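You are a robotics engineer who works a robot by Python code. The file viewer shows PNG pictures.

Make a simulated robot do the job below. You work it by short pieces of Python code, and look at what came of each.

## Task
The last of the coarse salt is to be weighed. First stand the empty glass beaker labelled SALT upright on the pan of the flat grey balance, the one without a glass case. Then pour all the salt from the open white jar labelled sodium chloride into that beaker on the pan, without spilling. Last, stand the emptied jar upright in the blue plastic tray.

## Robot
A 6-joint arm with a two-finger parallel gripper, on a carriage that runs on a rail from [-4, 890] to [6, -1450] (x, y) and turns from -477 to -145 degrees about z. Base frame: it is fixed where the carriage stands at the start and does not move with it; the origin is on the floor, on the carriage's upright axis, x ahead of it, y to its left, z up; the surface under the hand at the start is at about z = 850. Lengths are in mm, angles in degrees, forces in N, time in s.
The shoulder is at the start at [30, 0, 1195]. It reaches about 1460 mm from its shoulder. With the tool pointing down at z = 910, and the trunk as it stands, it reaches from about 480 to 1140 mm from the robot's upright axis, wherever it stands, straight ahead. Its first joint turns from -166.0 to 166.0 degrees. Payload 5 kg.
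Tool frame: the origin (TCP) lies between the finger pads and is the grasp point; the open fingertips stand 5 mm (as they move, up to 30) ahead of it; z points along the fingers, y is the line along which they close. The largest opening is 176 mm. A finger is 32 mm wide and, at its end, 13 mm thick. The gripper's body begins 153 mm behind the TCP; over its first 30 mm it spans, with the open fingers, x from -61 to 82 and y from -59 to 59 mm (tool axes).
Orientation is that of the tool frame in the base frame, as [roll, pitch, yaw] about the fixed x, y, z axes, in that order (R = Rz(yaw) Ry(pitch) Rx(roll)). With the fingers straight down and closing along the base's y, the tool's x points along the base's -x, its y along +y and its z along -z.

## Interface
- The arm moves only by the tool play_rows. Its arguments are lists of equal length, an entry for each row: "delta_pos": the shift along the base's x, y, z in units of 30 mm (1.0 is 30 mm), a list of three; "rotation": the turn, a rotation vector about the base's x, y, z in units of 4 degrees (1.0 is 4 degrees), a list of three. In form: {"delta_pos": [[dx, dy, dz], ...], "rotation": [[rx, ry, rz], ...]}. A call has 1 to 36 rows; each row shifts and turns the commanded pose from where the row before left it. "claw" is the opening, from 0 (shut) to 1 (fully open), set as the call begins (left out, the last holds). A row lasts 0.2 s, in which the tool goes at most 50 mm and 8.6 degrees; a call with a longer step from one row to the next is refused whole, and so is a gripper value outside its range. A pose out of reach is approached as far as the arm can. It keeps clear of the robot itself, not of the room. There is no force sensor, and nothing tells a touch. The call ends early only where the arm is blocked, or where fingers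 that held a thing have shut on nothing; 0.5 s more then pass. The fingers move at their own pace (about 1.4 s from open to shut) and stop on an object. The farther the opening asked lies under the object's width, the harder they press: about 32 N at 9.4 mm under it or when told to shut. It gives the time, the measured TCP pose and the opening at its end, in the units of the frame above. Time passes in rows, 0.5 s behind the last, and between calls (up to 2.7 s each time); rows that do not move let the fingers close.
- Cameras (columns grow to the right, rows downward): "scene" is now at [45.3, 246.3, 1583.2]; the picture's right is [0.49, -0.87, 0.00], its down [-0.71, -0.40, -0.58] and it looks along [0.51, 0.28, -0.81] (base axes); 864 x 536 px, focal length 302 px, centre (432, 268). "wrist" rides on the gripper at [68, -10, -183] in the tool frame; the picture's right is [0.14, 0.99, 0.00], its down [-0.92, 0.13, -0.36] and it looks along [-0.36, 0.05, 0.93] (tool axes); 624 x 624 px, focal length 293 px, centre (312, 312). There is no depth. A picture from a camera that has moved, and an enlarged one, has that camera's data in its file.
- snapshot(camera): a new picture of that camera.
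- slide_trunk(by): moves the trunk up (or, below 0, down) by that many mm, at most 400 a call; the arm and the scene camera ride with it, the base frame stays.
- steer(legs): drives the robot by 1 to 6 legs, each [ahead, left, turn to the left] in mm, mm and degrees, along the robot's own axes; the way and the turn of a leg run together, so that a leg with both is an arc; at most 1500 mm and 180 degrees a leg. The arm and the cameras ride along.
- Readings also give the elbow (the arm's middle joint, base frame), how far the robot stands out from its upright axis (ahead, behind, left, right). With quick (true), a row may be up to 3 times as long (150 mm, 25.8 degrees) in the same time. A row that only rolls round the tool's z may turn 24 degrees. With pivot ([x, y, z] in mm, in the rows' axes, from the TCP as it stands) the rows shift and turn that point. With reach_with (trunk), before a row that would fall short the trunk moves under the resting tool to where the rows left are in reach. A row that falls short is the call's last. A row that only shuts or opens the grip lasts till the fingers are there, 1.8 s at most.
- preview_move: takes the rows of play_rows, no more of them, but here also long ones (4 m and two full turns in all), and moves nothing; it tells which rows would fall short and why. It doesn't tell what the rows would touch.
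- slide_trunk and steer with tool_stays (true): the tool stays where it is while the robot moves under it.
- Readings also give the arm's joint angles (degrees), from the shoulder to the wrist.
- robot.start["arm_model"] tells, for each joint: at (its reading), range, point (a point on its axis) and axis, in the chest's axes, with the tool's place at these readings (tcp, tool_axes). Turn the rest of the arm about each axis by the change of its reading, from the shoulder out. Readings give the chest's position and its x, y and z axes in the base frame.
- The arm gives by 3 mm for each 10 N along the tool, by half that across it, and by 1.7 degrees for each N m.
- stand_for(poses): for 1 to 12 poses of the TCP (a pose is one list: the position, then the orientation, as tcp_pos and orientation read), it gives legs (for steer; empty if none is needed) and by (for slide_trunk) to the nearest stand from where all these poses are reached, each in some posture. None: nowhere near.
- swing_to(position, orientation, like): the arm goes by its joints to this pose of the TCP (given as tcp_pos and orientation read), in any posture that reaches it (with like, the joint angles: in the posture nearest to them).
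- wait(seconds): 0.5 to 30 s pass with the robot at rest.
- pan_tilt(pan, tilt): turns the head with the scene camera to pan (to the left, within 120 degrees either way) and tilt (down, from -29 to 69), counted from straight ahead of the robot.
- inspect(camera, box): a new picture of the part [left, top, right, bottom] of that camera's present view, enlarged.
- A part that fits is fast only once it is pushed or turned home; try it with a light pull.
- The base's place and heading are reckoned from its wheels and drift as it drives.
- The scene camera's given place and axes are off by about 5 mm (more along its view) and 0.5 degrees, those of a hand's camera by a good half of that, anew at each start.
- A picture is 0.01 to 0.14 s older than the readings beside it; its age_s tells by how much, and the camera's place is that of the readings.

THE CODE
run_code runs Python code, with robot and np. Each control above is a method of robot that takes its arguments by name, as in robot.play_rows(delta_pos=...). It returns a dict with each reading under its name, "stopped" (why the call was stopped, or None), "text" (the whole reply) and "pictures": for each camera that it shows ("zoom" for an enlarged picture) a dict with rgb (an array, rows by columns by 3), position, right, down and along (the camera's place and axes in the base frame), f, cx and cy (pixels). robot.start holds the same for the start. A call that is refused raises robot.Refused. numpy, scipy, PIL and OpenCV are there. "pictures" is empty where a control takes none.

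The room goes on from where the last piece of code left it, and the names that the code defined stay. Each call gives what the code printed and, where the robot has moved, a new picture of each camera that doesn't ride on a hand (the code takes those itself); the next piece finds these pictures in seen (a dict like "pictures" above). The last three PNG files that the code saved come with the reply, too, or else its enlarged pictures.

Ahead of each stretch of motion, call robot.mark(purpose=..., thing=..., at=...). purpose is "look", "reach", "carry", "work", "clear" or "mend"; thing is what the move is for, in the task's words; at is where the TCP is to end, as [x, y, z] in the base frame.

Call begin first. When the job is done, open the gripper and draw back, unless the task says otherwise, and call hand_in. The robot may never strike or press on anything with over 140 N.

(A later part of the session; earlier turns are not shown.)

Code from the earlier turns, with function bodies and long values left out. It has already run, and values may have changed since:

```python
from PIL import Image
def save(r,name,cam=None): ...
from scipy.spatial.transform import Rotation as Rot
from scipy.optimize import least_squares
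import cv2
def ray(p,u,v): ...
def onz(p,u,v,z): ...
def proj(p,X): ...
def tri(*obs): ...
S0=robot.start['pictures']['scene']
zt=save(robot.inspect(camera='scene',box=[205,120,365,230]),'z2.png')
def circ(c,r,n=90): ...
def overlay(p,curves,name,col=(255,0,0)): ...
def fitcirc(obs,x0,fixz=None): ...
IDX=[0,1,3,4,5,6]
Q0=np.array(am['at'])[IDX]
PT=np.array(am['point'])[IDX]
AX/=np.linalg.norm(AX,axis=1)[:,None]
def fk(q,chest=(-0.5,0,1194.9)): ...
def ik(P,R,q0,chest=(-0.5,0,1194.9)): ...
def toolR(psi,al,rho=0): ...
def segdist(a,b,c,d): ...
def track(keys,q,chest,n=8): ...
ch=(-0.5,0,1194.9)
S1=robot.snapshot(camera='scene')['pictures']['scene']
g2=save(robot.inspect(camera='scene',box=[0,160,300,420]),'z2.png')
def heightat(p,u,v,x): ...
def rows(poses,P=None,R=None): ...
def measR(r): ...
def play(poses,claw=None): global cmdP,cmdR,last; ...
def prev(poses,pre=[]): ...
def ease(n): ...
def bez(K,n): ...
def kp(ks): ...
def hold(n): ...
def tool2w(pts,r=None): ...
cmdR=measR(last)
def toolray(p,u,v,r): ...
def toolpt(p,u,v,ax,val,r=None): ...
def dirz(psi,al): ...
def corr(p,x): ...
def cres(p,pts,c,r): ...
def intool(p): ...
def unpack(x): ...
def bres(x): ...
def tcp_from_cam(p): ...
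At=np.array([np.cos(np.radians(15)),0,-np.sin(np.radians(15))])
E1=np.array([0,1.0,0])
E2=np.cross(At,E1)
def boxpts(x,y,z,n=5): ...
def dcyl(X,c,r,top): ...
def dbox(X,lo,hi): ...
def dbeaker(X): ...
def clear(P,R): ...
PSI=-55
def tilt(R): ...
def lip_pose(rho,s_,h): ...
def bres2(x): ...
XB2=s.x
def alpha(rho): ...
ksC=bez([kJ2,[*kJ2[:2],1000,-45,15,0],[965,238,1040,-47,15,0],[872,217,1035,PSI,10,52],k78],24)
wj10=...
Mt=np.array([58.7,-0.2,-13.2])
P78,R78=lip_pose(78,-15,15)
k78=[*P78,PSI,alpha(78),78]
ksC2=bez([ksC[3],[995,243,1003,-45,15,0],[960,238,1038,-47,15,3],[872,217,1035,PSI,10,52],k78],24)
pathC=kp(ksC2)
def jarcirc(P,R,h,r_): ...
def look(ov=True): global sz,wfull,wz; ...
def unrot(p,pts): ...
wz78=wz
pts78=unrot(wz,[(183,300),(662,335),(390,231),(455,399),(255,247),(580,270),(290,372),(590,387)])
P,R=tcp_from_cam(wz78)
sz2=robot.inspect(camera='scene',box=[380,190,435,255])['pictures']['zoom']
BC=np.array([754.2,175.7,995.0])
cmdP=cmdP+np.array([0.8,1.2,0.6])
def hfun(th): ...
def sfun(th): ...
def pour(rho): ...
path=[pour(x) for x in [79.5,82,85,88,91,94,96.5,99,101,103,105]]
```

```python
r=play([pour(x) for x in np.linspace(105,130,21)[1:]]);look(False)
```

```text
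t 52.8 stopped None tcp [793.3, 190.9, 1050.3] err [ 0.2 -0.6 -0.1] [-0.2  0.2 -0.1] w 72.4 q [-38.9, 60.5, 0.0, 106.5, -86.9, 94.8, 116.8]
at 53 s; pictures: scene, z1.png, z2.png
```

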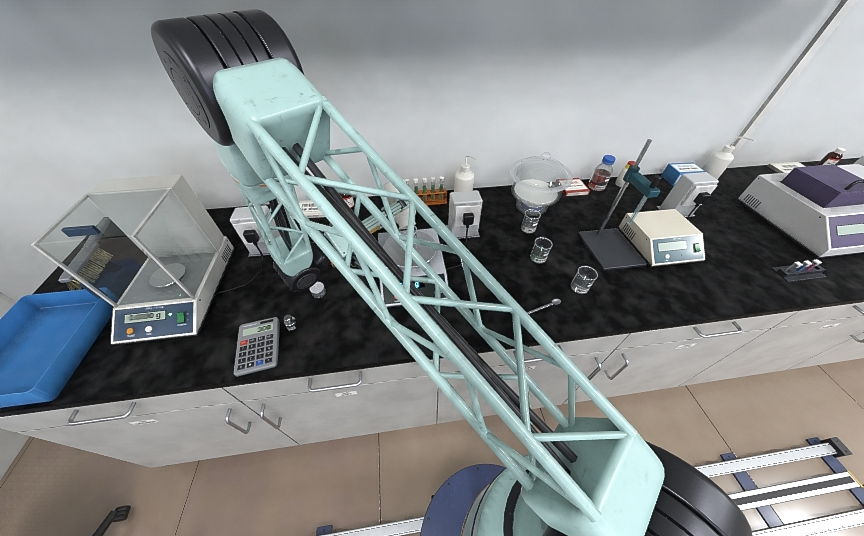

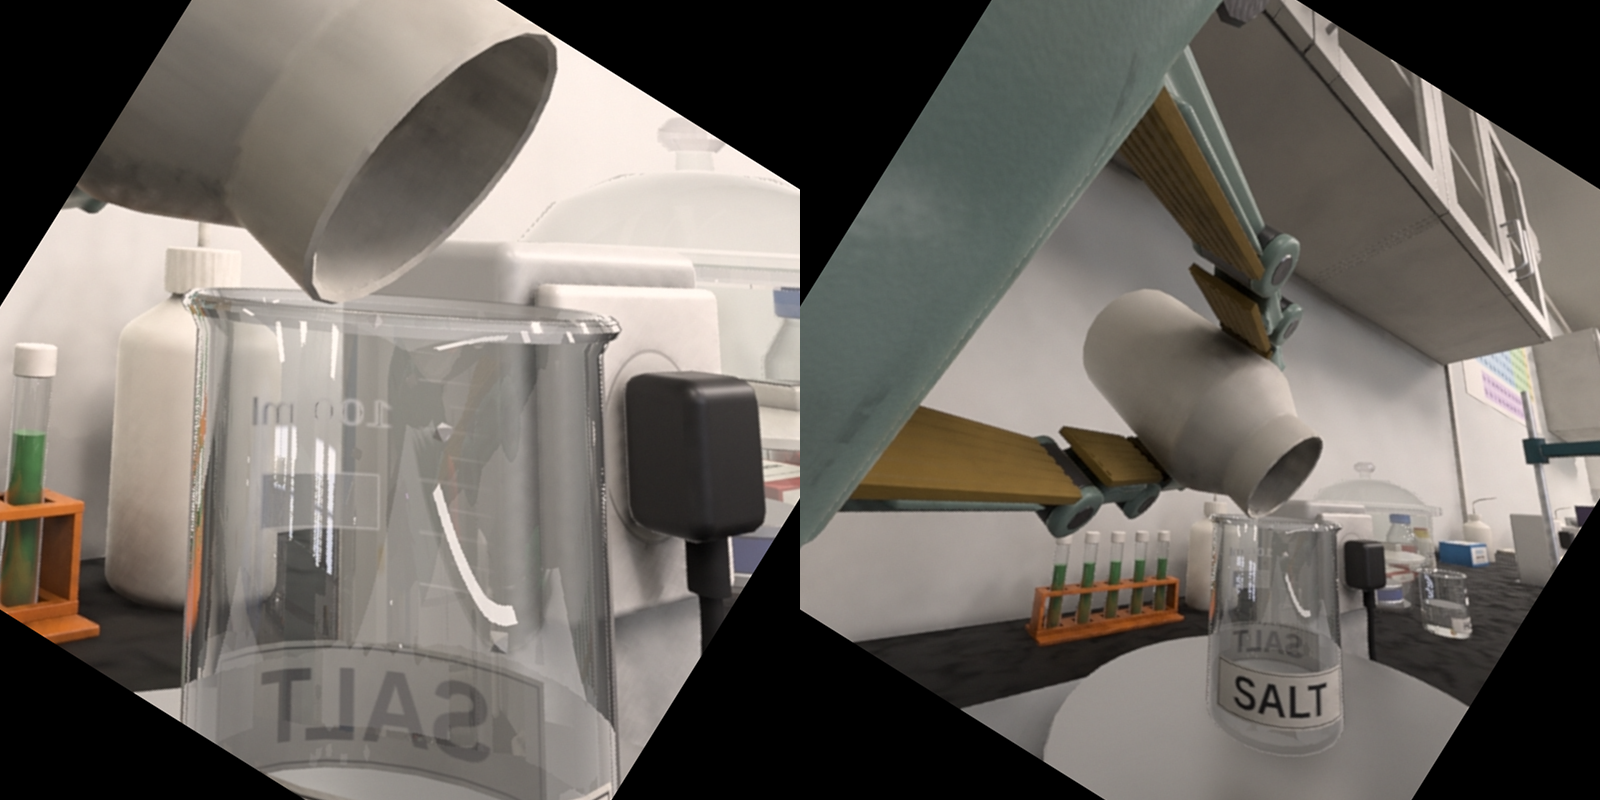

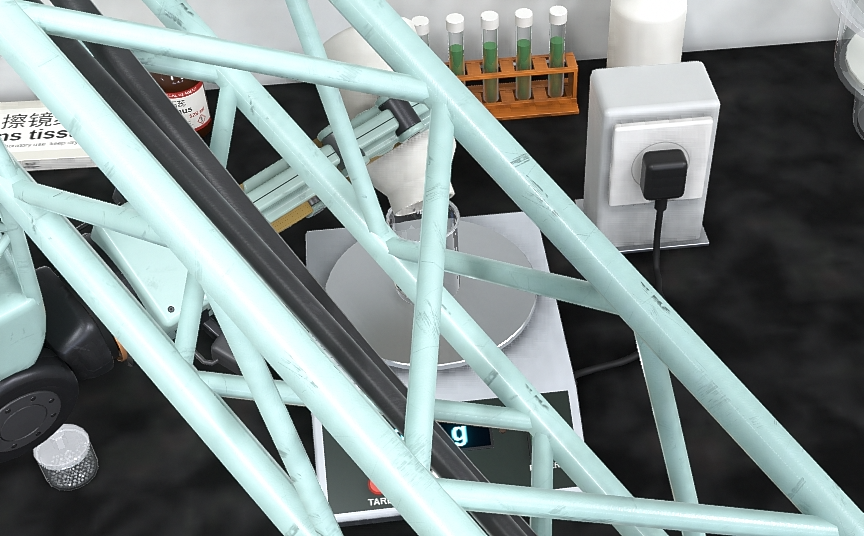

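```python
def look(ov=False,half=115,dz=28):
    global wz,sz,wfull
    wfull=robot.snapshot(camera='wrist')['pictures']['wrist']
    c=proj(corr(wfull,XB2[:6]),BC-[0,0,dz])[0];c=np.clip(c,half,624-half).astype(int)
    wz=robot.inspect(camera='wrist',box=[int(c[0]-half),int(c[1]-half),int(c[0]+half),int(c[1]+half)])['pictures']['zoom']
    sz=robot.inspect(camera='scene',box=[355,175,465,310])['pictures']['zoom']
    P,R=tcp_from_cam(wz)
    cs=[circ(BC-[0,0,1],28.5),jarcirc(P,R,0,24.2)] if ov else []
    a=overlay(corr(wz,XB2[:6]),cs,None)
    uv=proj(wz,np.array([BC,BC-[0,0,30]]));d=uv[1]-uv[0];ang=np.degrees(np.arctan2(-d[0],d[1]))
    M=cv2.getRotationMatrix2D((312,312),ang,1.25);M[:,2]+=88
    Image.fromarray(np.hstack([cv2.warpAffine(a,M,(800,800),flags=cv2.INTER_CUBIC),cv2.warpAffine(np.asarray(wfull['rgb']),M,(800,800),flags=cv2.INTER_CUBIC)])).save('z1.png')
    overlay(corr(sz,XB2[6:12]),cs,'z2.png')
r=play([pour(x) for x in np.linspace(130,150,19)[1:]]);look(False)
```

```text
t 58.2 stopped None tcp [775.6, 184.6, 1055.8] err [-0.9  0.2 -1.6] [-0.3  0.2  0.5] w 72.4 q [-39.3, 60.5, 0.0, 109.2, -87.2, 96.8, 139.3]
at 58 s; pictures: scene, z1.png, z2.png
```

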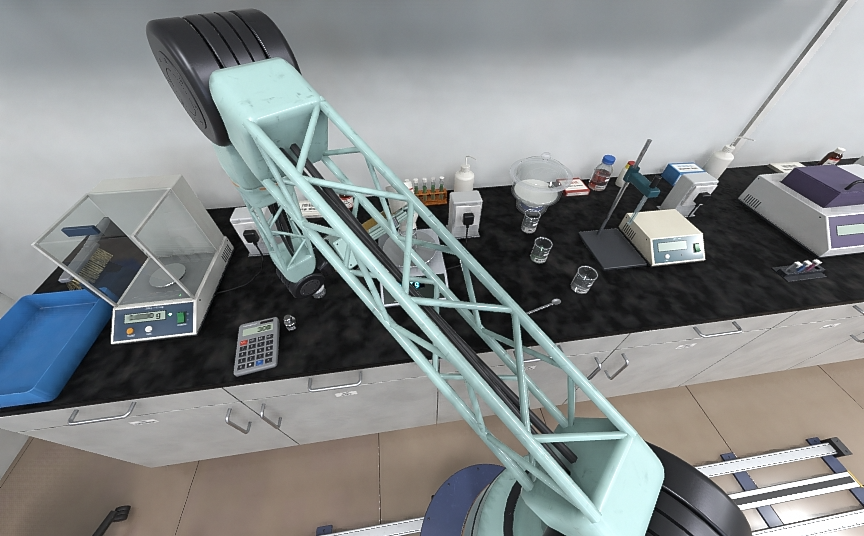

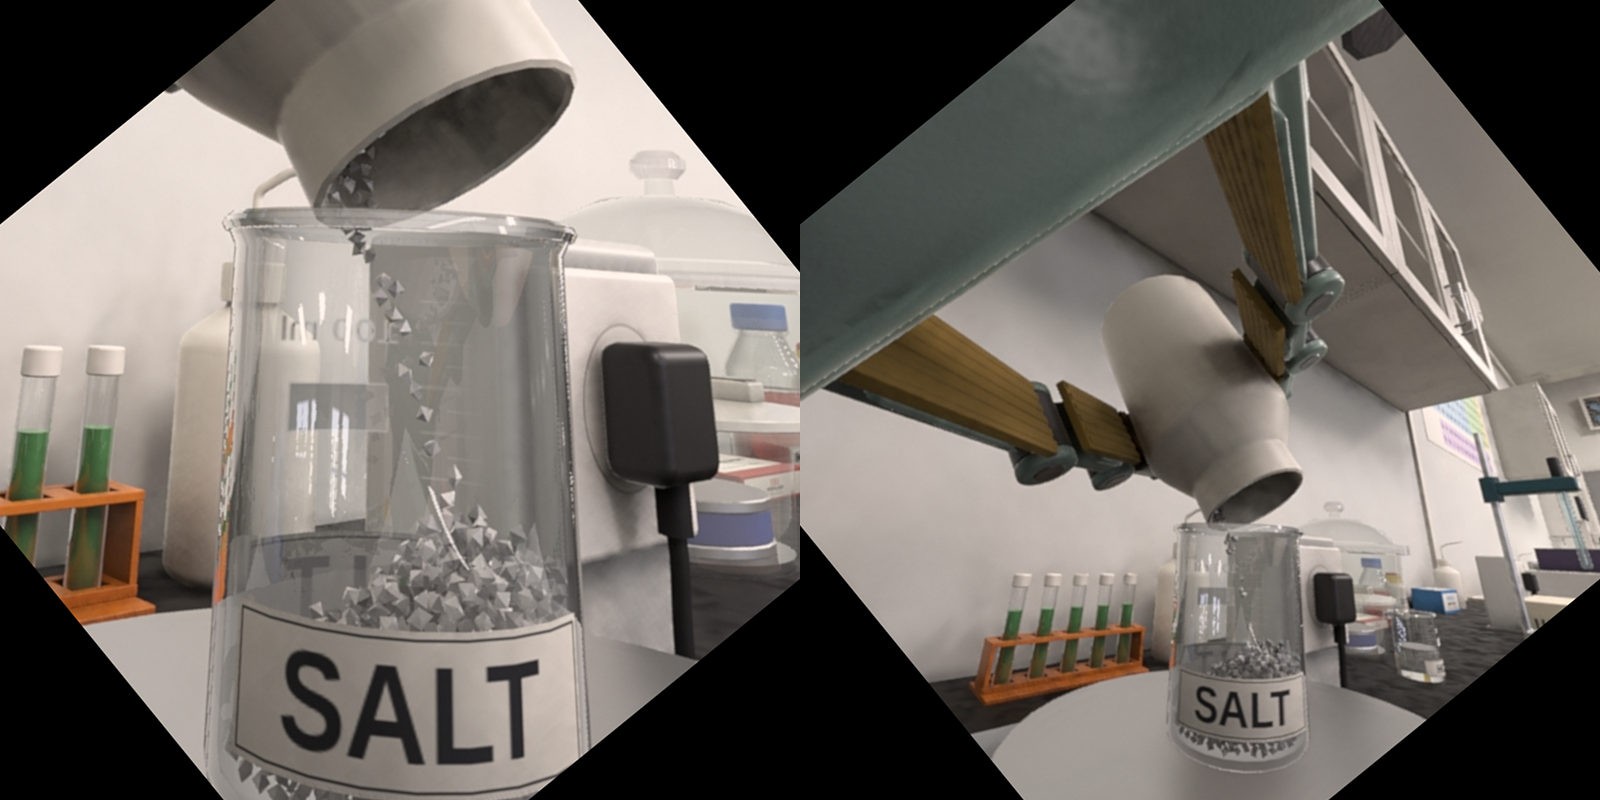

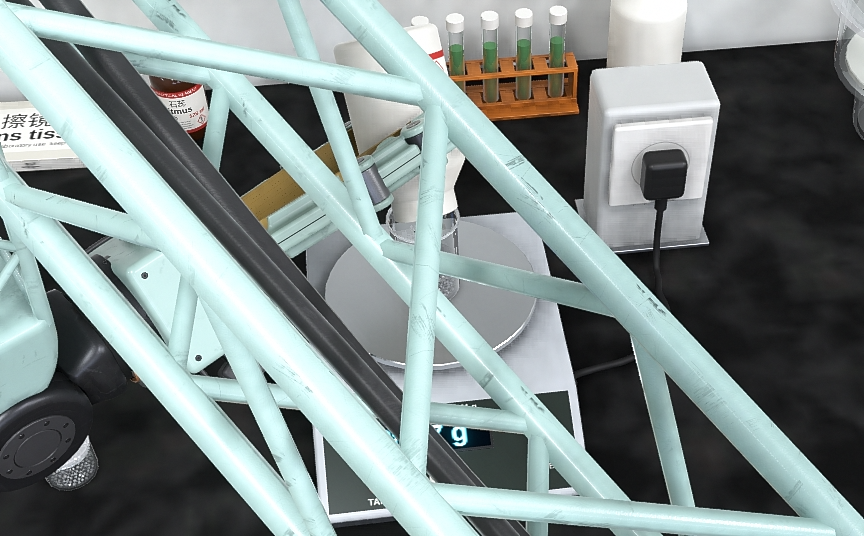

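```python
path=[pour(x) for x in np.linspace(150,173,17)[1:]]
print(tilt(path[-1][1]),np.min([clear(*p_) for p_ in path],axis=0));prev(path)
r=play(path+[path[-1]]*4);look(False)
```

```text
169.27859748208883 [ 5.  32.5 70.3 40.2 78.  23.1]
rows 16 max step 1.3 1.4
every row is in reach
t 65.2 stopped None tcp [761.2, 174.3, 1060.1] err [ 0.9 -1.5 -0.5] [0.  0.  0.1] w 72.4 q [-39.5, 60.1, 0.0, 111.2, -86.7, 97.3, 164.3]
at 65 s; pictures: scene, z1.png, z2.png
```

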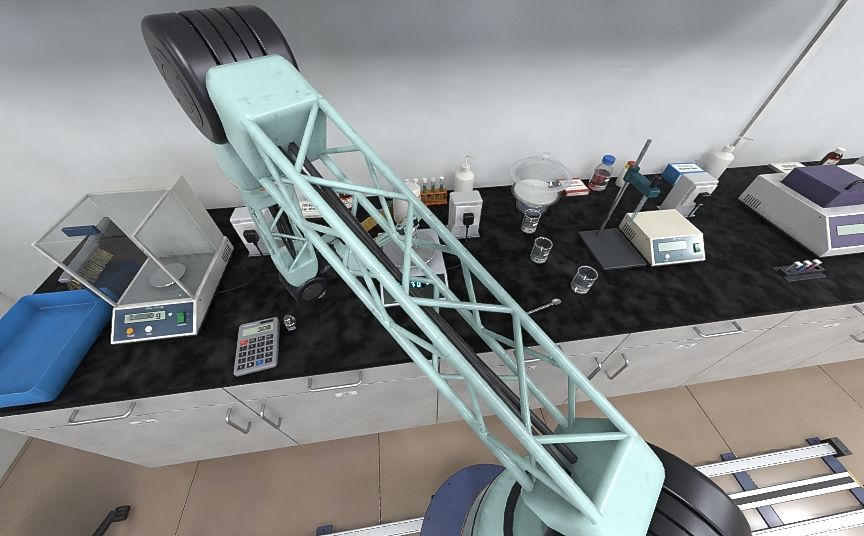

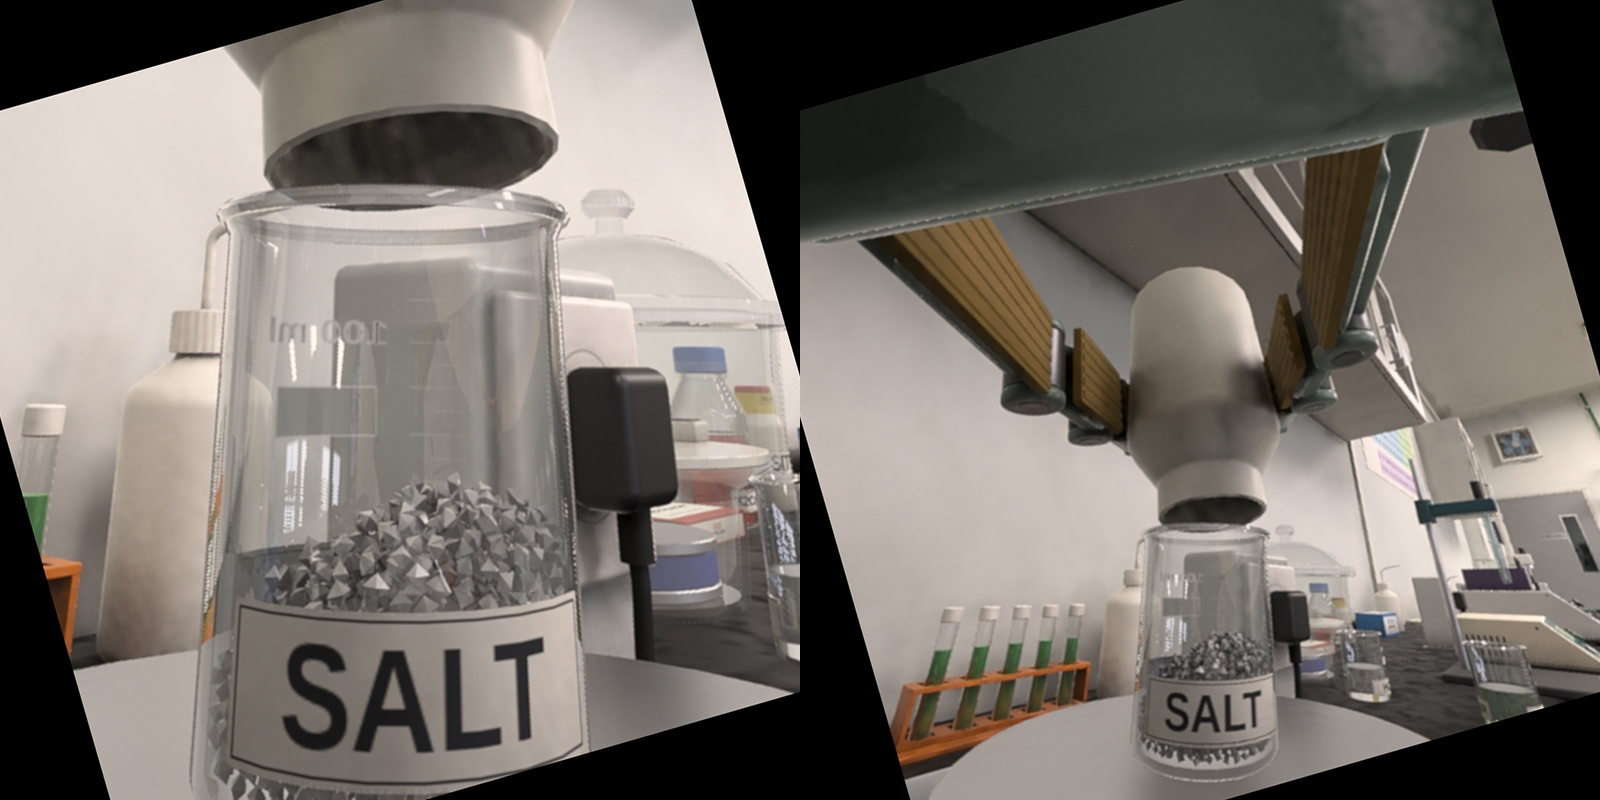

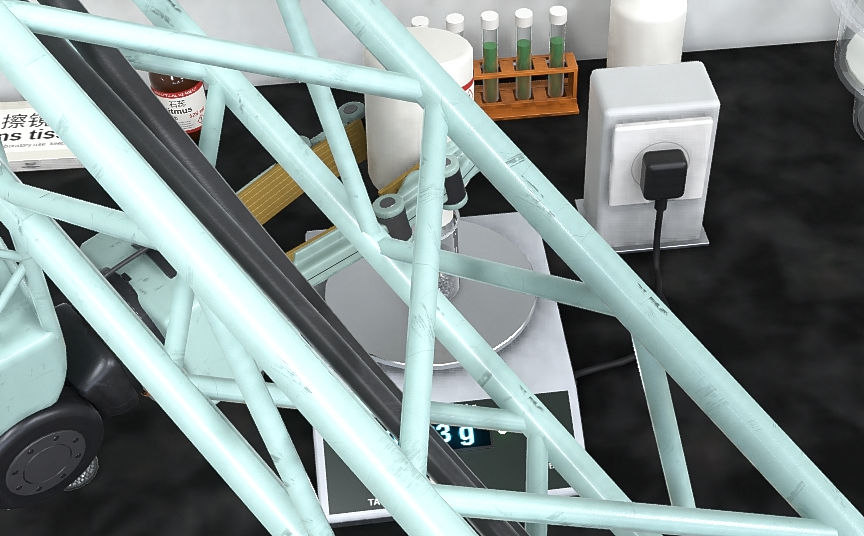

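```python
save(robot.inspect(camera='scene',box=[385,265,455,310]),'z1.png')
Image.fromarray(np.asarray(S0['rgb'])[420:536,360:660]).resize((1200,464),Image.LANCZOS).save('z2.png')
pre=kp([[800,200,1100,-55,0,90],[780,260,1100,-55,15,0]])
for az in (55,60,65,70,75,80,90):
    Wp=np.array([520*np.cos(np.radians(az)),520*np.sin(np.radians(az)),1010]);P=Wp+333*dirz(az-68,15)
    print(az,end=' ');prev(kp([[*P,az-68,15,0]]),pre)
o=Rot.from_matrix(toolR(0,15)).as_euler('xyz',degrees=True).tolist()
print(robot.stand_for(poses=[[540,1150,1030]+o,[540,1150,924]+o,[450,1150,960]+o])['text'])
```

```text
55 rows 1 max step 261.0 42.0
every row is in reach
60 rows 1 max step 304.7 47.0
every row is in reach
65 rows 1 max step 354.9 52.0
every row is in reach
70 rows 1 max step 409.1 57.0
every row is in reach
75 rows 1 max step 465.5 62.0
every row is in reach
80 rows 1 max step 522.9 67.0
every row is in reach
90 rows 1 max step 638.7 77.0
would fall short: row 3 (row 3: the arm would meet the robot's body; short by 153.0 mm and 19.0 degrees; no clear posture reaches the last pose from here; it does with the tool turned by [-3.0, 22.0, 21.0] degrees about the base axes; with reach_with the robot looks for a place from which the rows are in reach)
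legs: [[-1.3, 304.0, 0.0]]
by: -100.0
at 65 s; pictures: scene, z1.png, z2.png
```

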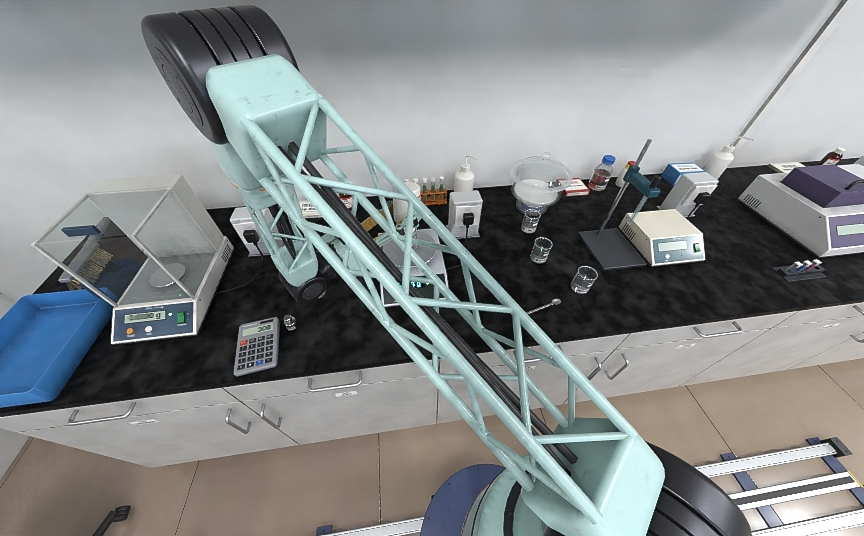

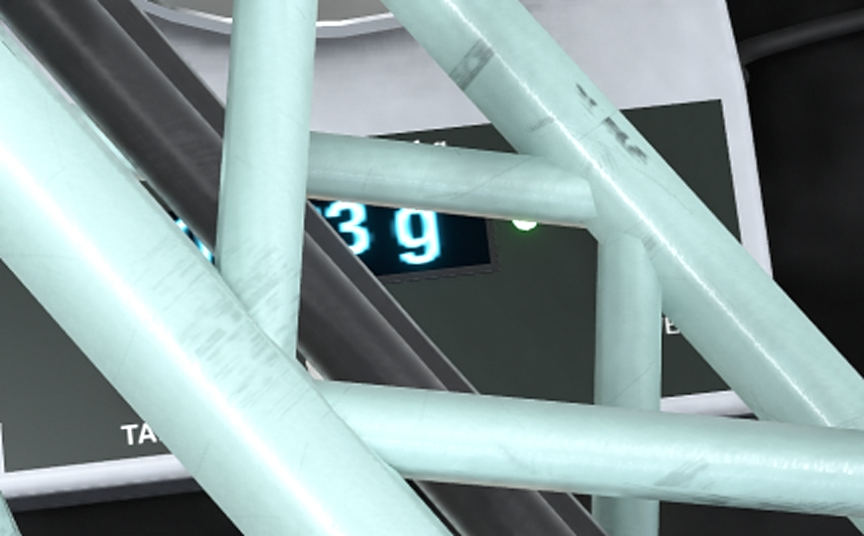

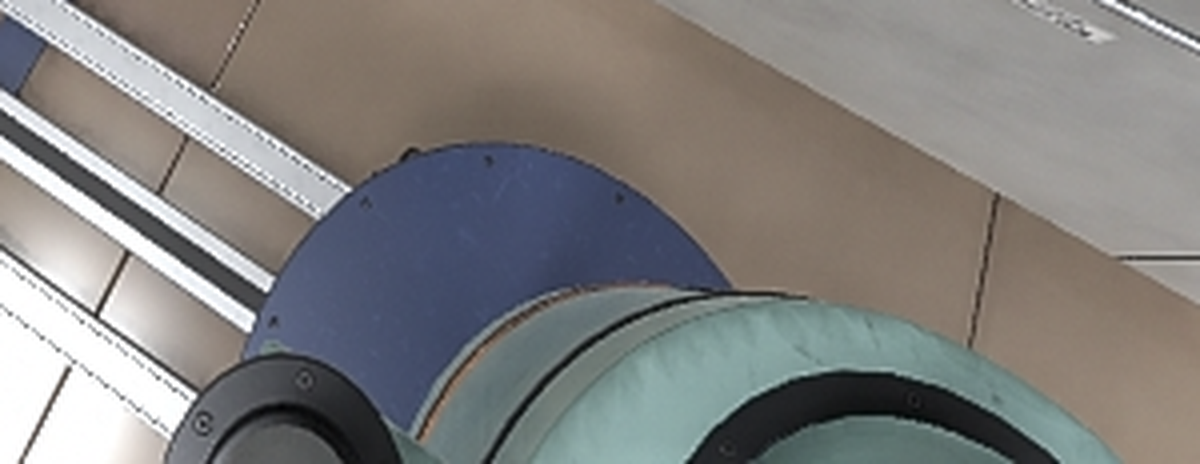

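```python
Snow=robot.snapshot(camera='scene')['pictures']['scene']
qn=np.array(last['joint angles'])[IDX]
print('case front',onz(g2,243,300,925),onz(g2,401,285,925),tri((S0,307,109),(S1,34,244)),tri((S0,364,127),(S1,127,233)))
im=np.asarray(Snow['rgb']).astype(int)
mask=((im[...,1]>im[...,0]+9)&(im[...,2]>im[...,0]+6)&(im[...,1]>90)).astype(np.uint8)
cv2.line(mask,(288,148),(545,450),1,15)
mask=cv2.morphologyEx(mask,cv2.MORPH_CLOSE,np.ones((2,2),np.uint8))
DT=cv2.distanceTransform(1-mask,cv2.DIST_L2,3)
def link2(q):
    R=np.eye(3);t=np.array(ch,float)
    for i in range(2):
        Ri=Rot.from_rotvec(AX[i]*np.radians(q[i]-Q0[i])).as_matrix();t=t+R@(PT[i]-Ri@PT[i]);R=R@Ri
    return R,t
Rn,tn=link2(qn);cam=np.array(Snow['position'])
def vis(q,X):
    R,t=link2(q);o=R.T@(cam-t);d=R.T@(X-cam);out=[]
    for off in (-50,0,50):
        s_=(off-(o-PT[1])@AX[1])/(d@AX[1]);u,v=proj(Snow,Rn@(o+s_*d)+tn)[0];out.append(DT[int(round(v)),int(round(u))])
    return min(out)
best=[]
for x in range(720,830,15):
  for y in range(170,240,12):
    for z in range(1070,1125,10):
      for psi,al in ((-60,-6),(-64,0),(-62,-3)):
        P=np.array([x,y,z],float);R=toolR(psi,al,64)
        q,e=ik(P,R,[-39,58,108,-85,92,50]);M=P+R@Mt
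        best.append((vis(q,M),x,y,z,psi,al,q[:2].round(1).tolist()))
best.sort(reverse=True)
for b in best[:25]:
    P=np.array(b[1:4],float);R=toolR(b[4],b[5],64);M=P+R@Mt;v=cam-M;v/=np.linalg.norm(v);a=R@At
    print(b,proj(Snow,M)[0],'az off',round(np.degrees(np.arctan2(-a[1],-a[0])-np.arctan2(-v[1],-v[0]))),'el',round(np.degrees(np.arcsin(v[2])-np.arcsin(a[2]))),clear(P,R)[:2])
```

```text
case front [636.2 967.8 925. ] [633.7 773.9 925. ] (array([ 819. , 1215.5, 1009.2]), [1.9, 1.9]) (array([ 597. ,  745.7, 1181.5]), [6.1, 6.1])
(np.float32(7.64), 795, 194, 1070, -62, -3, [-38.7, 59.8]) [403.9 205.3] az off 11 el 12 [37.7  5.4]
(np.float32(7.5136), 795, 182, 1070, -62, -3, [-38.0, 59.6]) [408.3 205. ] az off 13 el 12 [36.6  3.7]
(np.float32(6.685), 780, 206, 1080, -62, -3, [-40.1, 58.9]) [399.6 206. ] az off 10 el 12 [43.3 13.3]
(np.float32(6.5586), 795, 182, 1080, -60, -6, [-38.0, 59.8]) [408.4 202.2] az off 13 el 12 [46.  10.6]
(np.float32(6.1443), 810, 182, 1070, -62, -3, [-37.3, 60.0]) [407.9 201.7] az off 12 el 11 [42.7  9.6]
(np.float32(6.1443), 780, 194, 1090, -60, -6, [-39.4, 58.8]) [404.1 202.8] az off 12 el 12 [50.8 24.1]
(np.float32(6.0179), 765, 218, 1070, -64, 0, [-41.3, 58.6]) [395.4 212.6] az off 9 el 12 [32.  13.6]
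(np.float32(5.73), 810, 170, 1070, -60, -6, [-36.6, 60.7]) [412.5 201.6] az off 14 el 12 [42.8  4.4]
(np.float32(5.73), 795, 206, 1080, -62, -3, [-39.3, 59.3]) [399.2 202.7] az off 10 el 11 [48.9 17.3]
(np.float32(5.73), 795, 206, 1070, -62, -3, [-39.3, 60.1]) [399.5 205.7] az off 10 el 12 [39.8  8.1]
(np.float32(5.73), 795, 170, 1080, -60, -6, [-37.3, 59.5]) [412.8 201.8] az off 14 el 12 [45.8 10.4]
(np.float32(5.73), 780, 218, 1070, -64, 0, [-40.6, 59.0]) [395.1 209.2] az off 9 el 12 [37.3 12.6]
(np.float32(5.73), 780, 206, 1070, -62, -3, [-40.1, 59.7]) [399.9 209. ] az off 10 el 13 [34.3  3.7]
(np.float32(5.73), 765, 230, 1070, -64, 0, [-41.9, 58.9]) [390.9 213. ] az off 8 el 12 [37.1 19.5]
(np.float32(5.6036), 780, 182, 1090, -60, -6, [-38.7, 58.5]) [408.6 202.4] az off 13 el 12 [49.4 19.5]
(np.float32(5.6036), 765, 218, 1080, -62, -3, [-41.4, 58.7]) [395.4 209.8] az off 9 el 13 [41.4 16.6]
(np.float32(5.4772), 795, 170, 1070, -62, -3, [-37.3, 59.3]) [412.7 204.6] az off 14 el 12 [36.4  1.7]
(np.float32(5.1893), 810, 194, 1070, -62, -3, [-38.0, 60.3]) [403.5 202.1] az off 11 el 11 [43.6 12. ]
(np.float32(5.1893), 810, 170, 1070, -62, -3, [-36.6, 59.7]) [412.2 201.4] az off 13 el 11 [42.7  5.6]
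(np.float32(5.0629), 795, 182, 1090, -60, -6, [-38.0, 58.9]) [408.2 199.1] az off 13 el 12 [55.3 20. ]
(np.float32(4.775), 810, 170, 1080, -60, -6, [-36.6, 59.9]) [412.3 198.6] az off 14 el 12 [51.9 10.9]
(np.float32(4.775), 795, 218, 1070, -64, 0, [-39.9, 59.5]) [394.8 205.8] az off 9 el 11 [42.7 14.4]
(np.float32(4.775), 795, 194, 1080, -60, -6, [-38.7, 60.0]) [404.  202.6] az off 12 el 12 [47.2 14.3]
(np.float32(4.775), 780, 230, 1070, -64, 0, [-41.2, 59.3]) [390.7 209.6] az off 8 el 12 [41.9 21.6]
(np.float32(4.775), 780, 218, 1080, -62, -3, [-40.7, 59.2]) [395.1 206.4] az off 9 el 12 [46.6 18.2]
at 65 s; pictures: none, as the robot has not moved
```

```python
k173=[*cmdP,PSI,alpha(173),173]
kChk=[786,209,1081,-64,-2,64]
ksU=bez([k173,[766,178,1092,-56,-6,165],[790,195,1092,-61,-3,105],kChk],24)
pathU=kp(ksU);prev(pathU)
cl=np.array([clear(*p_) for p_ in pathU]);print(cl[:,0],cl[:,1],cl.min(0))
robot.mark(purpose='carry',thing='emptied jar',at=[540,1150,924])
if cl[:,:2].min()>4.5:
    r=play(pathU)
    P,R=cmdP,cmdR;c=proj(Snow,P+R@Mt)[0].astype(int)
    zi=robot.inspect(camera='scene',box=[int(c[0]-36),int(c[1]-22),int(c[0]+36),int(c[1]+22)])['pictures']['zoom']
    overlay(zi,[],'z1.png')
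    overlay(corr(zi,XB2[6:12]),[jarcirc(P,R,129,36),jarcirc(P,R,0,22.5)],'z2.png')
```

```text
rows 24 max step 3.8 8.7
every row is in reach
[ 5.3  6.3  7.8  9.9 12.5 15.4 18.7 22.2 25.8 29.5 33.2 37.2 41.7 47.
 49.2 51.1 53.  53.2 52.4 51.  49.5 48.  47.2 46.8] [42.8 43.8 45.3 47.1 48.9 50.7 52.  52.3 51.5 49.1 44.7 38.5 31.6 25.2
 20.8 19.8 21.2 21.6 20.8 19.6 18.8 17.5 16.8 16.5] [ 5.3 16.5 74.  40.7 84.7 38.1]
Traceback (most recent call last):
  File "code35", line 9, in <module>
    r=play(pathU)
  File "code9", line 14, in play
    r=robot.play_rows(delta_pos=dp,rotation=dr,**kw);last=r
Refused: row 14 steps farther than a row can; nothing moved
at 65 s; pictures: scene
```

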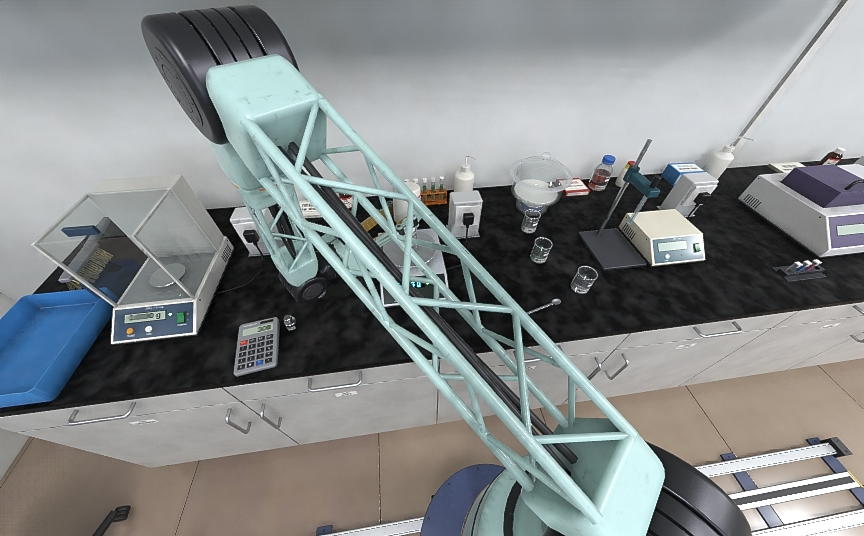

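```python
ksU=bez([k173,[766,178,1092,-56,-6,165],[790,195,1092,-61,-3,105],kChk],26)
pathU=kp(ksU);prev(pathU)
r=play(pathU)
P,R=cmdP,cmdR;c=proj(Snow,P+R@Mt)[0].astype(int)
zi=robot.inspect(camera='scene',box=[int(c[0]-36),int(c[1]-22),int(c[0]+36),int(c[1]+22)])['pictures']['zoom']
overlay(zi,[],'z1.png')
overlay(corr(zi,XB2[6:12]),[jarcirc(P,R,129,36),jarcirc(P,R,0,22.5)],'z2.png');
```

```text
rows 26 max step 3.5 8.0
every row is in reach
t 70.8 stopped None tcp [785.3, 208.1, 1080.1] err [-0.7 -0.9 -0.9] [0.1 0.2 0.3] w 72.4 q [-39.8, 58.8, 0.0, 99.8, -78.0, 96.6, 43.1]
at 71 s; pictures: scene, z1.png, z2.png
```

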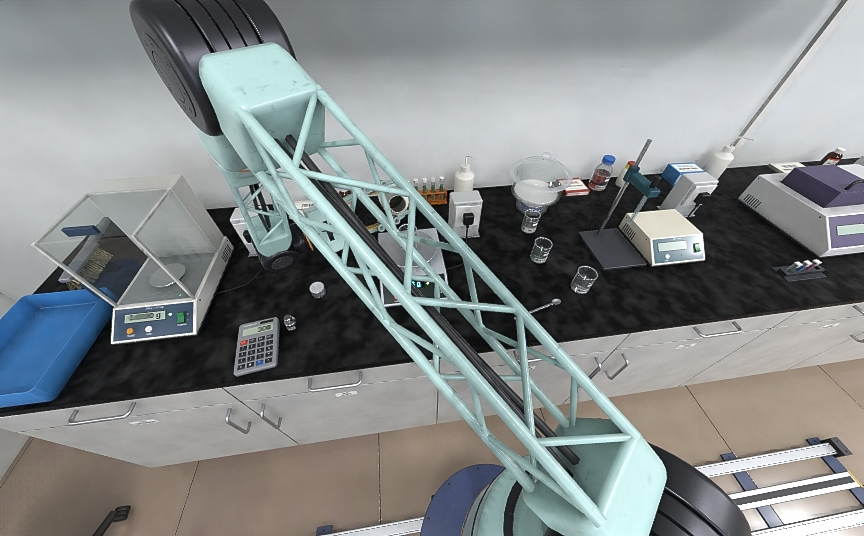

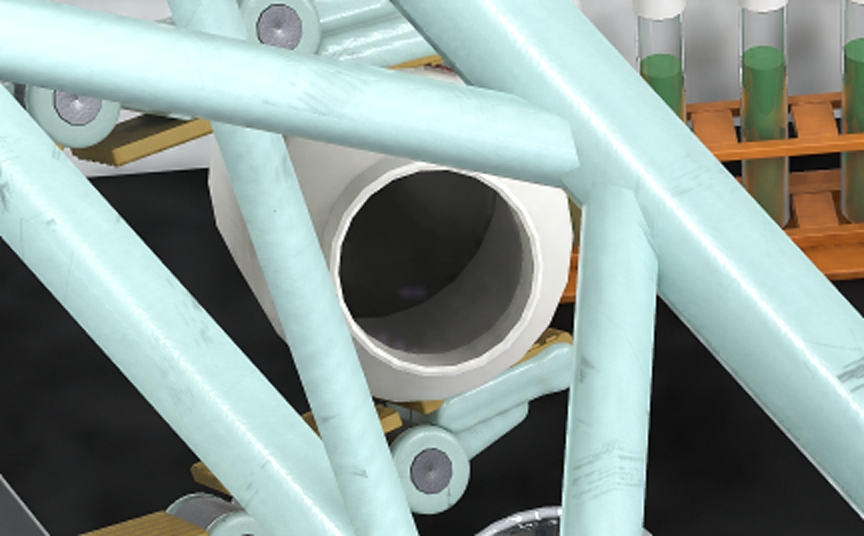

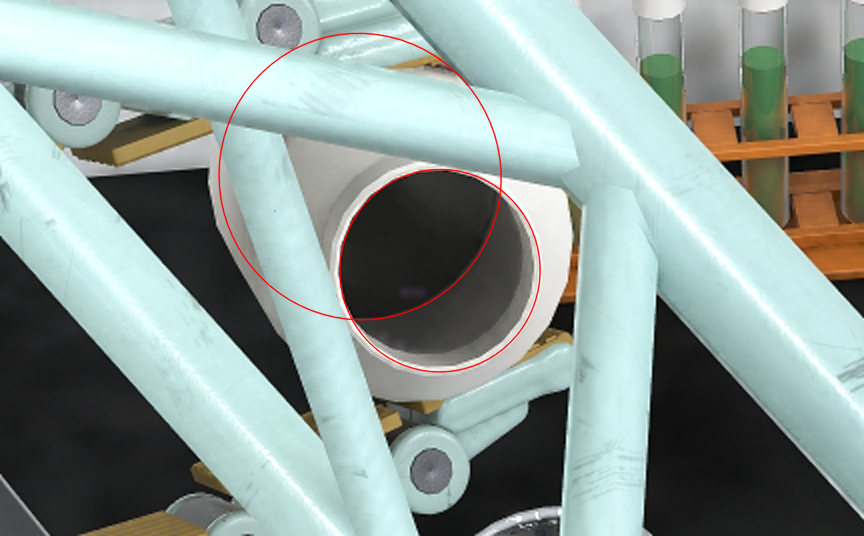

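```python
kT0=[636,268,1055,-20,15,0]
ksT=bez([kChk,[765,255,1108,-54,6,30],[690,285,1090,-32,15,0],kT0],20)
pathT=kp(ksT);prev(pathT)
cl=np.array([clear(*p_) for p_ in pathT]);print(cl[:,0],cl[:,1],cl.min(0))
q=np.array(last['joint angles'])[IDX]
for k in ksT[3::4]:
    q,e=ik(k[:3],toolR(*k[3:]),q);print(q)
if cl[:,:2].min()>14:
    r=play(pathT)
    save(robot.inspect(camera='scene',box=[355,195,465,310]),'z1.png')
    save(robot.snapshot(camera='wrist'),'z2.png')
```

```text
rows 20 max step 14.6 7.8
every row is in reach
[47.  47.7 48.  47.7 46.2 43.1 39.5 37.5 37.6 39.8 43.5 48.6 54.5 60.9
 66.9 72.3 76.6 79.7 81.5 82.1] [17.  18.7 21.9 26.7 33.4 42.2 50.8 55.1 60.3 66.1 71.8 77.2 81.8 85.8
 89.1 91.9 94.1 95.8 96.8 97.1] [ 37.5  17.   66.2  77.8 131.4  90.3]
[-41.1  56.8 102.2 -78.7  94.   33.8]
[-44.9  51.2 111.8 -83.3  85.5  14.3]
[-48.8  46.  126.1 -94.3  77.1   1.6]
[ -50.8   45.1  137.2 -106.1   75.9    3.1]
[ -51.2   46.   141.1 -110.5   77.4    6.9]
t 75.1 stopped None tcp [636.8, 268.3, 1054.8] err [ 0.8  0.3 -0.2] [ 0.1  0.2 -0.3] w 72.4 q [-51.2, 45.9, 0.0, 140.9, -110.1, 77.1, 6.7]
at 75 s; pictures: scene, z1.png, z2.png
```

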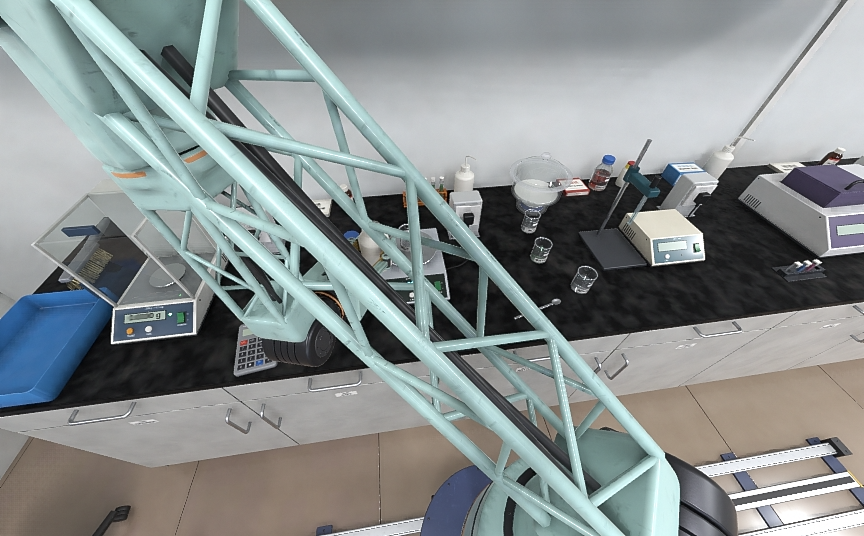

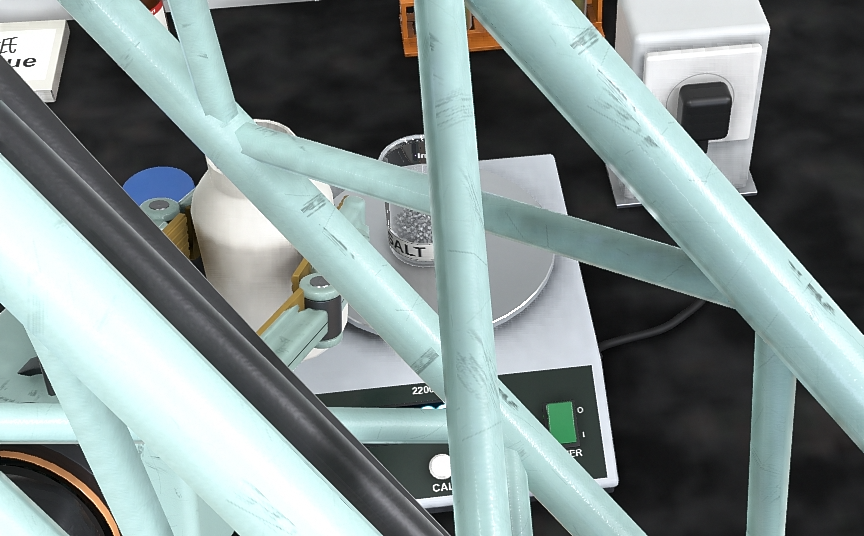

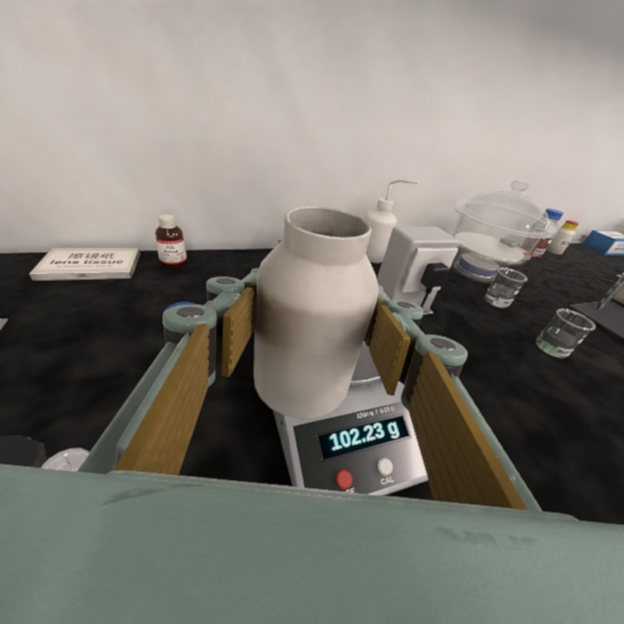

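```python
wall=[onz(S0,250,238,0),onz(S0,140,330,0)];print('left wall',wall,'stool',onz(S0,230,340,50))
if min(w_[1] for w_ in wall)>1450:
    robot.mark(purpose='carry',thing='emptied jar',at=[503,1155,1055])
    r=robot.steer(legs=[[0,0,20],[231.5,644.7,0]]);last=r
    print(r['text'])
    WT=save(robot.snapshot(camera='wrist'),'z1.png')
```

```text
left wall [array([ 642.3, 2025.4,    0. ]), array([-140.1, 2023.1,    0. ])] stool [  65.2 1491.4   50. ]
time_s: 80.0
tcp_pos: [503.2, 1158.3, 1054.3]
orientation: [-179.7, -74.9, -0.1]
width: 72.4
joint angles: [-51.0, 46.0, 0.0, 141.4, -110.9, 77.3, 7.2]
elbow: [187.2, 1171.8, 1614.6]
trunk travel left (down, up): [-162.0, 188.0]
robot x, y, heading: [5.0, 688.9, 20.0]
stands out: [681.0, 927.0, 484.0, 2276.0]
chest position: [-2.9, 689.8, 1194.5]
chest axes: [[0.9399, 0.3416, 0.0], [-0.3416, 0.9399, 0.0], [0.0, 0.0, 1.0]]
head pan, tilt: [-7.9, 48.0]
at 80 s; pictures: scene, z1.png
```

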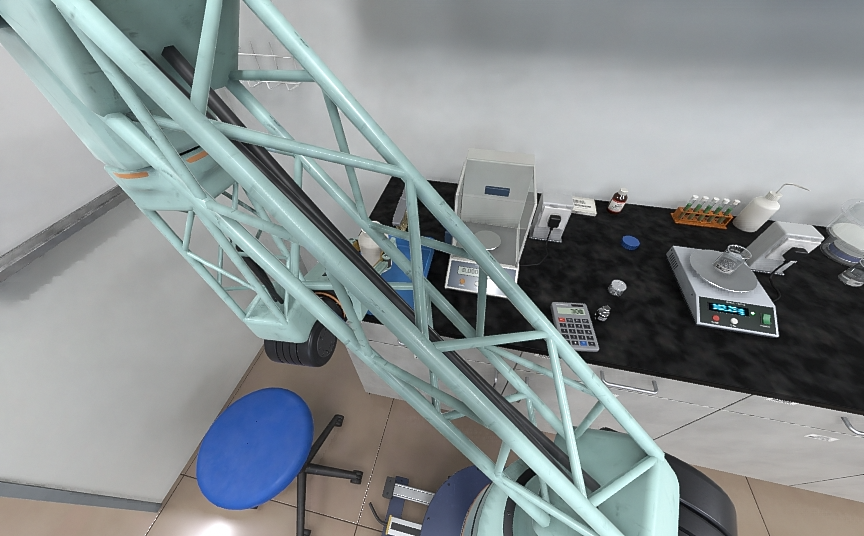

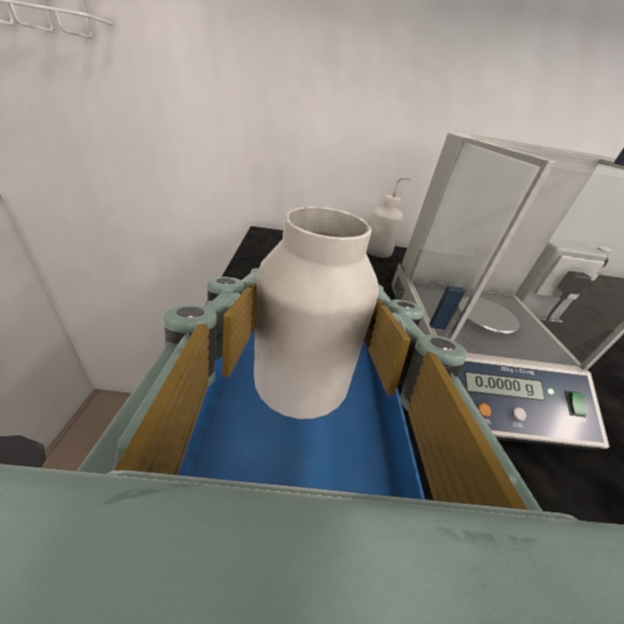

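```python
st=robot.inspect(camera='scene',box=[340,215,480,340])['pictures']['zoom']
def trayrim(h): 
    c=[onz(corr(zt,XB2[6:12]),u,v,h) for u,v in [(139,322),(448,108),(662,185),(368,431)]];return np.array(c+c[:1])
for h in (900,910,920):
    print(h,trayrim(h)[:4,:2].ravel(),[onz(corr(WT,XB2[:6]),u,v,h)[:2] for u,v in [(423,497),(400,398),(178,473),(213,380)]])
a=overlay(corr(st,XB2[6:12]),[trayrim(910)],'z1.png')
overlay(corr(WT,XB2[:6]),[trayrim(910)],'z2.png')
sf=save(robot.inspect(camera='scene',box=[650,225,800,345]),'z3.png')
print(tcp_from_cam(WT)[0],Rot.from_matrix(tcp_from_cam(WT)[1]@toolR(0,15).T).as_rotvec(degrees=True))
wj11=robot.inspect(camera='wrist',box=[274,160,378,264])['pictures']['zoom']
g=lambda p:cv2.cvtColor(np.asarray(p['rgb']),cv2.COLOR_RGB2GRAY).astype(np.float32)
m=cv2.matchTemplate(g(wj11),g(wj10)[350:500,90:540],cv2.TM_CCOEFF_NORMED);print(cv2.minMaxLoc(m))
```

```text
900 [ 425.9 1276.   728.9 1278.5  732.8 1058.8  425.1 1051.3] [array([ 458.3, 1039.4]), array([ 563.4, 1038.5]), array([ 457.5, 1252.3]), array([ 557.9, 1254. ])]
910 [ 420.3 1260.9  718.9 1263.4  722.8 1046.9  419.6 1039.5] [array([ 454.1, 1044.2]), array([ 555.3, 1043.3]), array([ 453.3, 1249.2]), array([ 550. , 1250.9])]
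920 [ 414.7 1245.9  708.8 1248.4  712.7 1035.1  414.  1027.8] [array([ 449.8, 1049. ]), array([ 547.2, 1048.1]), array([ 449.1, 1246. ]), array([ 542.1, 1247.7])]
[ 502.8 1158.5 1054.1] [0.1 0.2 0.2]
(-0.4578993022441864, 0.9625914692878723, (12, 120), (88, 350))
at 80 s; pictures: z1.png, z2.png, z3.png
```

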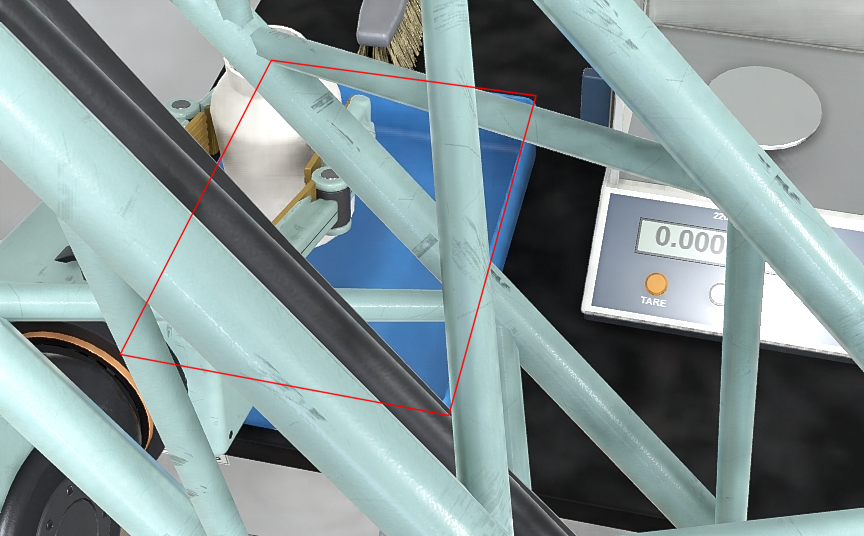

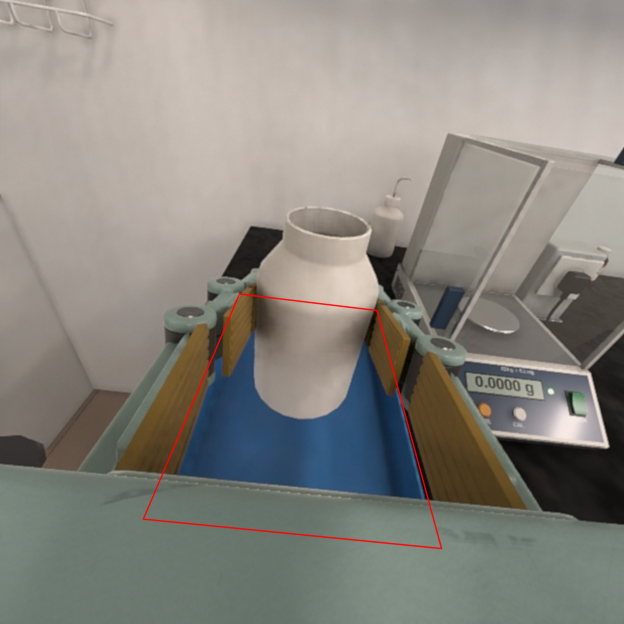

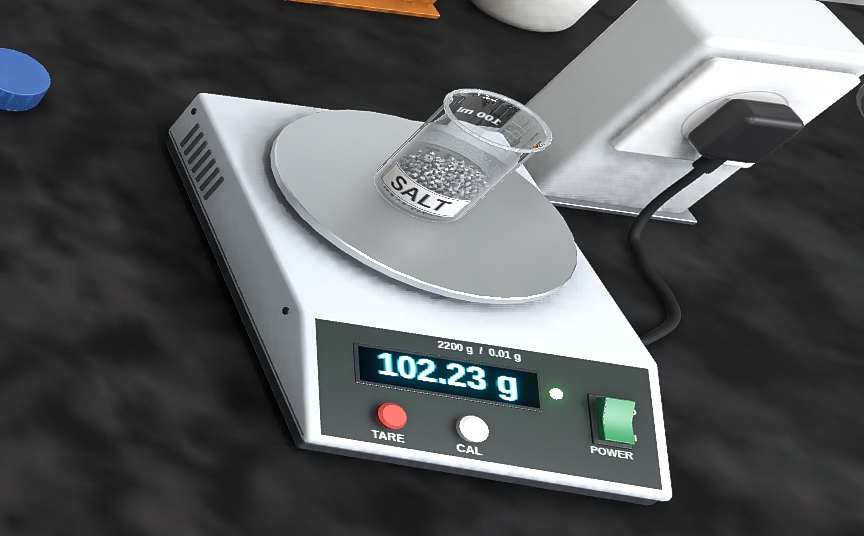

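```python
cmdP=np.array([503.0,1158.4,1054.6]);cmdR=toolR(0,15)
kS=[535,1149,923,0,15,0]
path=kp(bez([[*cmdP,0,15,0],[535,1149,1005,0,15,0],[535,1149,935,0,15,0],kS],15));prev(path)
robot.mark(purpose='carry',thing='emptied jar',at=kS[:3])
r=play(path)
WT2=save(robot.snapshot(camera='wrist'),'z1.png')
wj12=robot.inspect(camera='wrist',box=[274,160,378,264])['pictures']['zoom']
m=cv2.matchTemplate(g(wj12),g(wj10)[350:500,90:540],cv2.TM_CCOEFF_NORMED);print(cv2.minMaxLoc(m),tcp_from_cam(WT2)[0])
save(robot.inspect(camera='scene',box=[340,215,480,340]),'z2.png');
```

```text
rows 15 max step 16.8 0.0
every row is in reach
t 83.1 stopped None tcp [534.7, 1148.9, 926.8] err [-0.3 -0.1  3.8] [0.1 0.1 0.1] w 72.4 q [-47.2, 60.7, 0.0, 137.2, -116.2, 82.5, 16.6]
(-0.5827733874320984, 0.9444456696510315, (49, 87), (86, 347)) [ 533.7 1150.8  927. ]
at 83 s; pictures: scene, z1.png, z2.png
```

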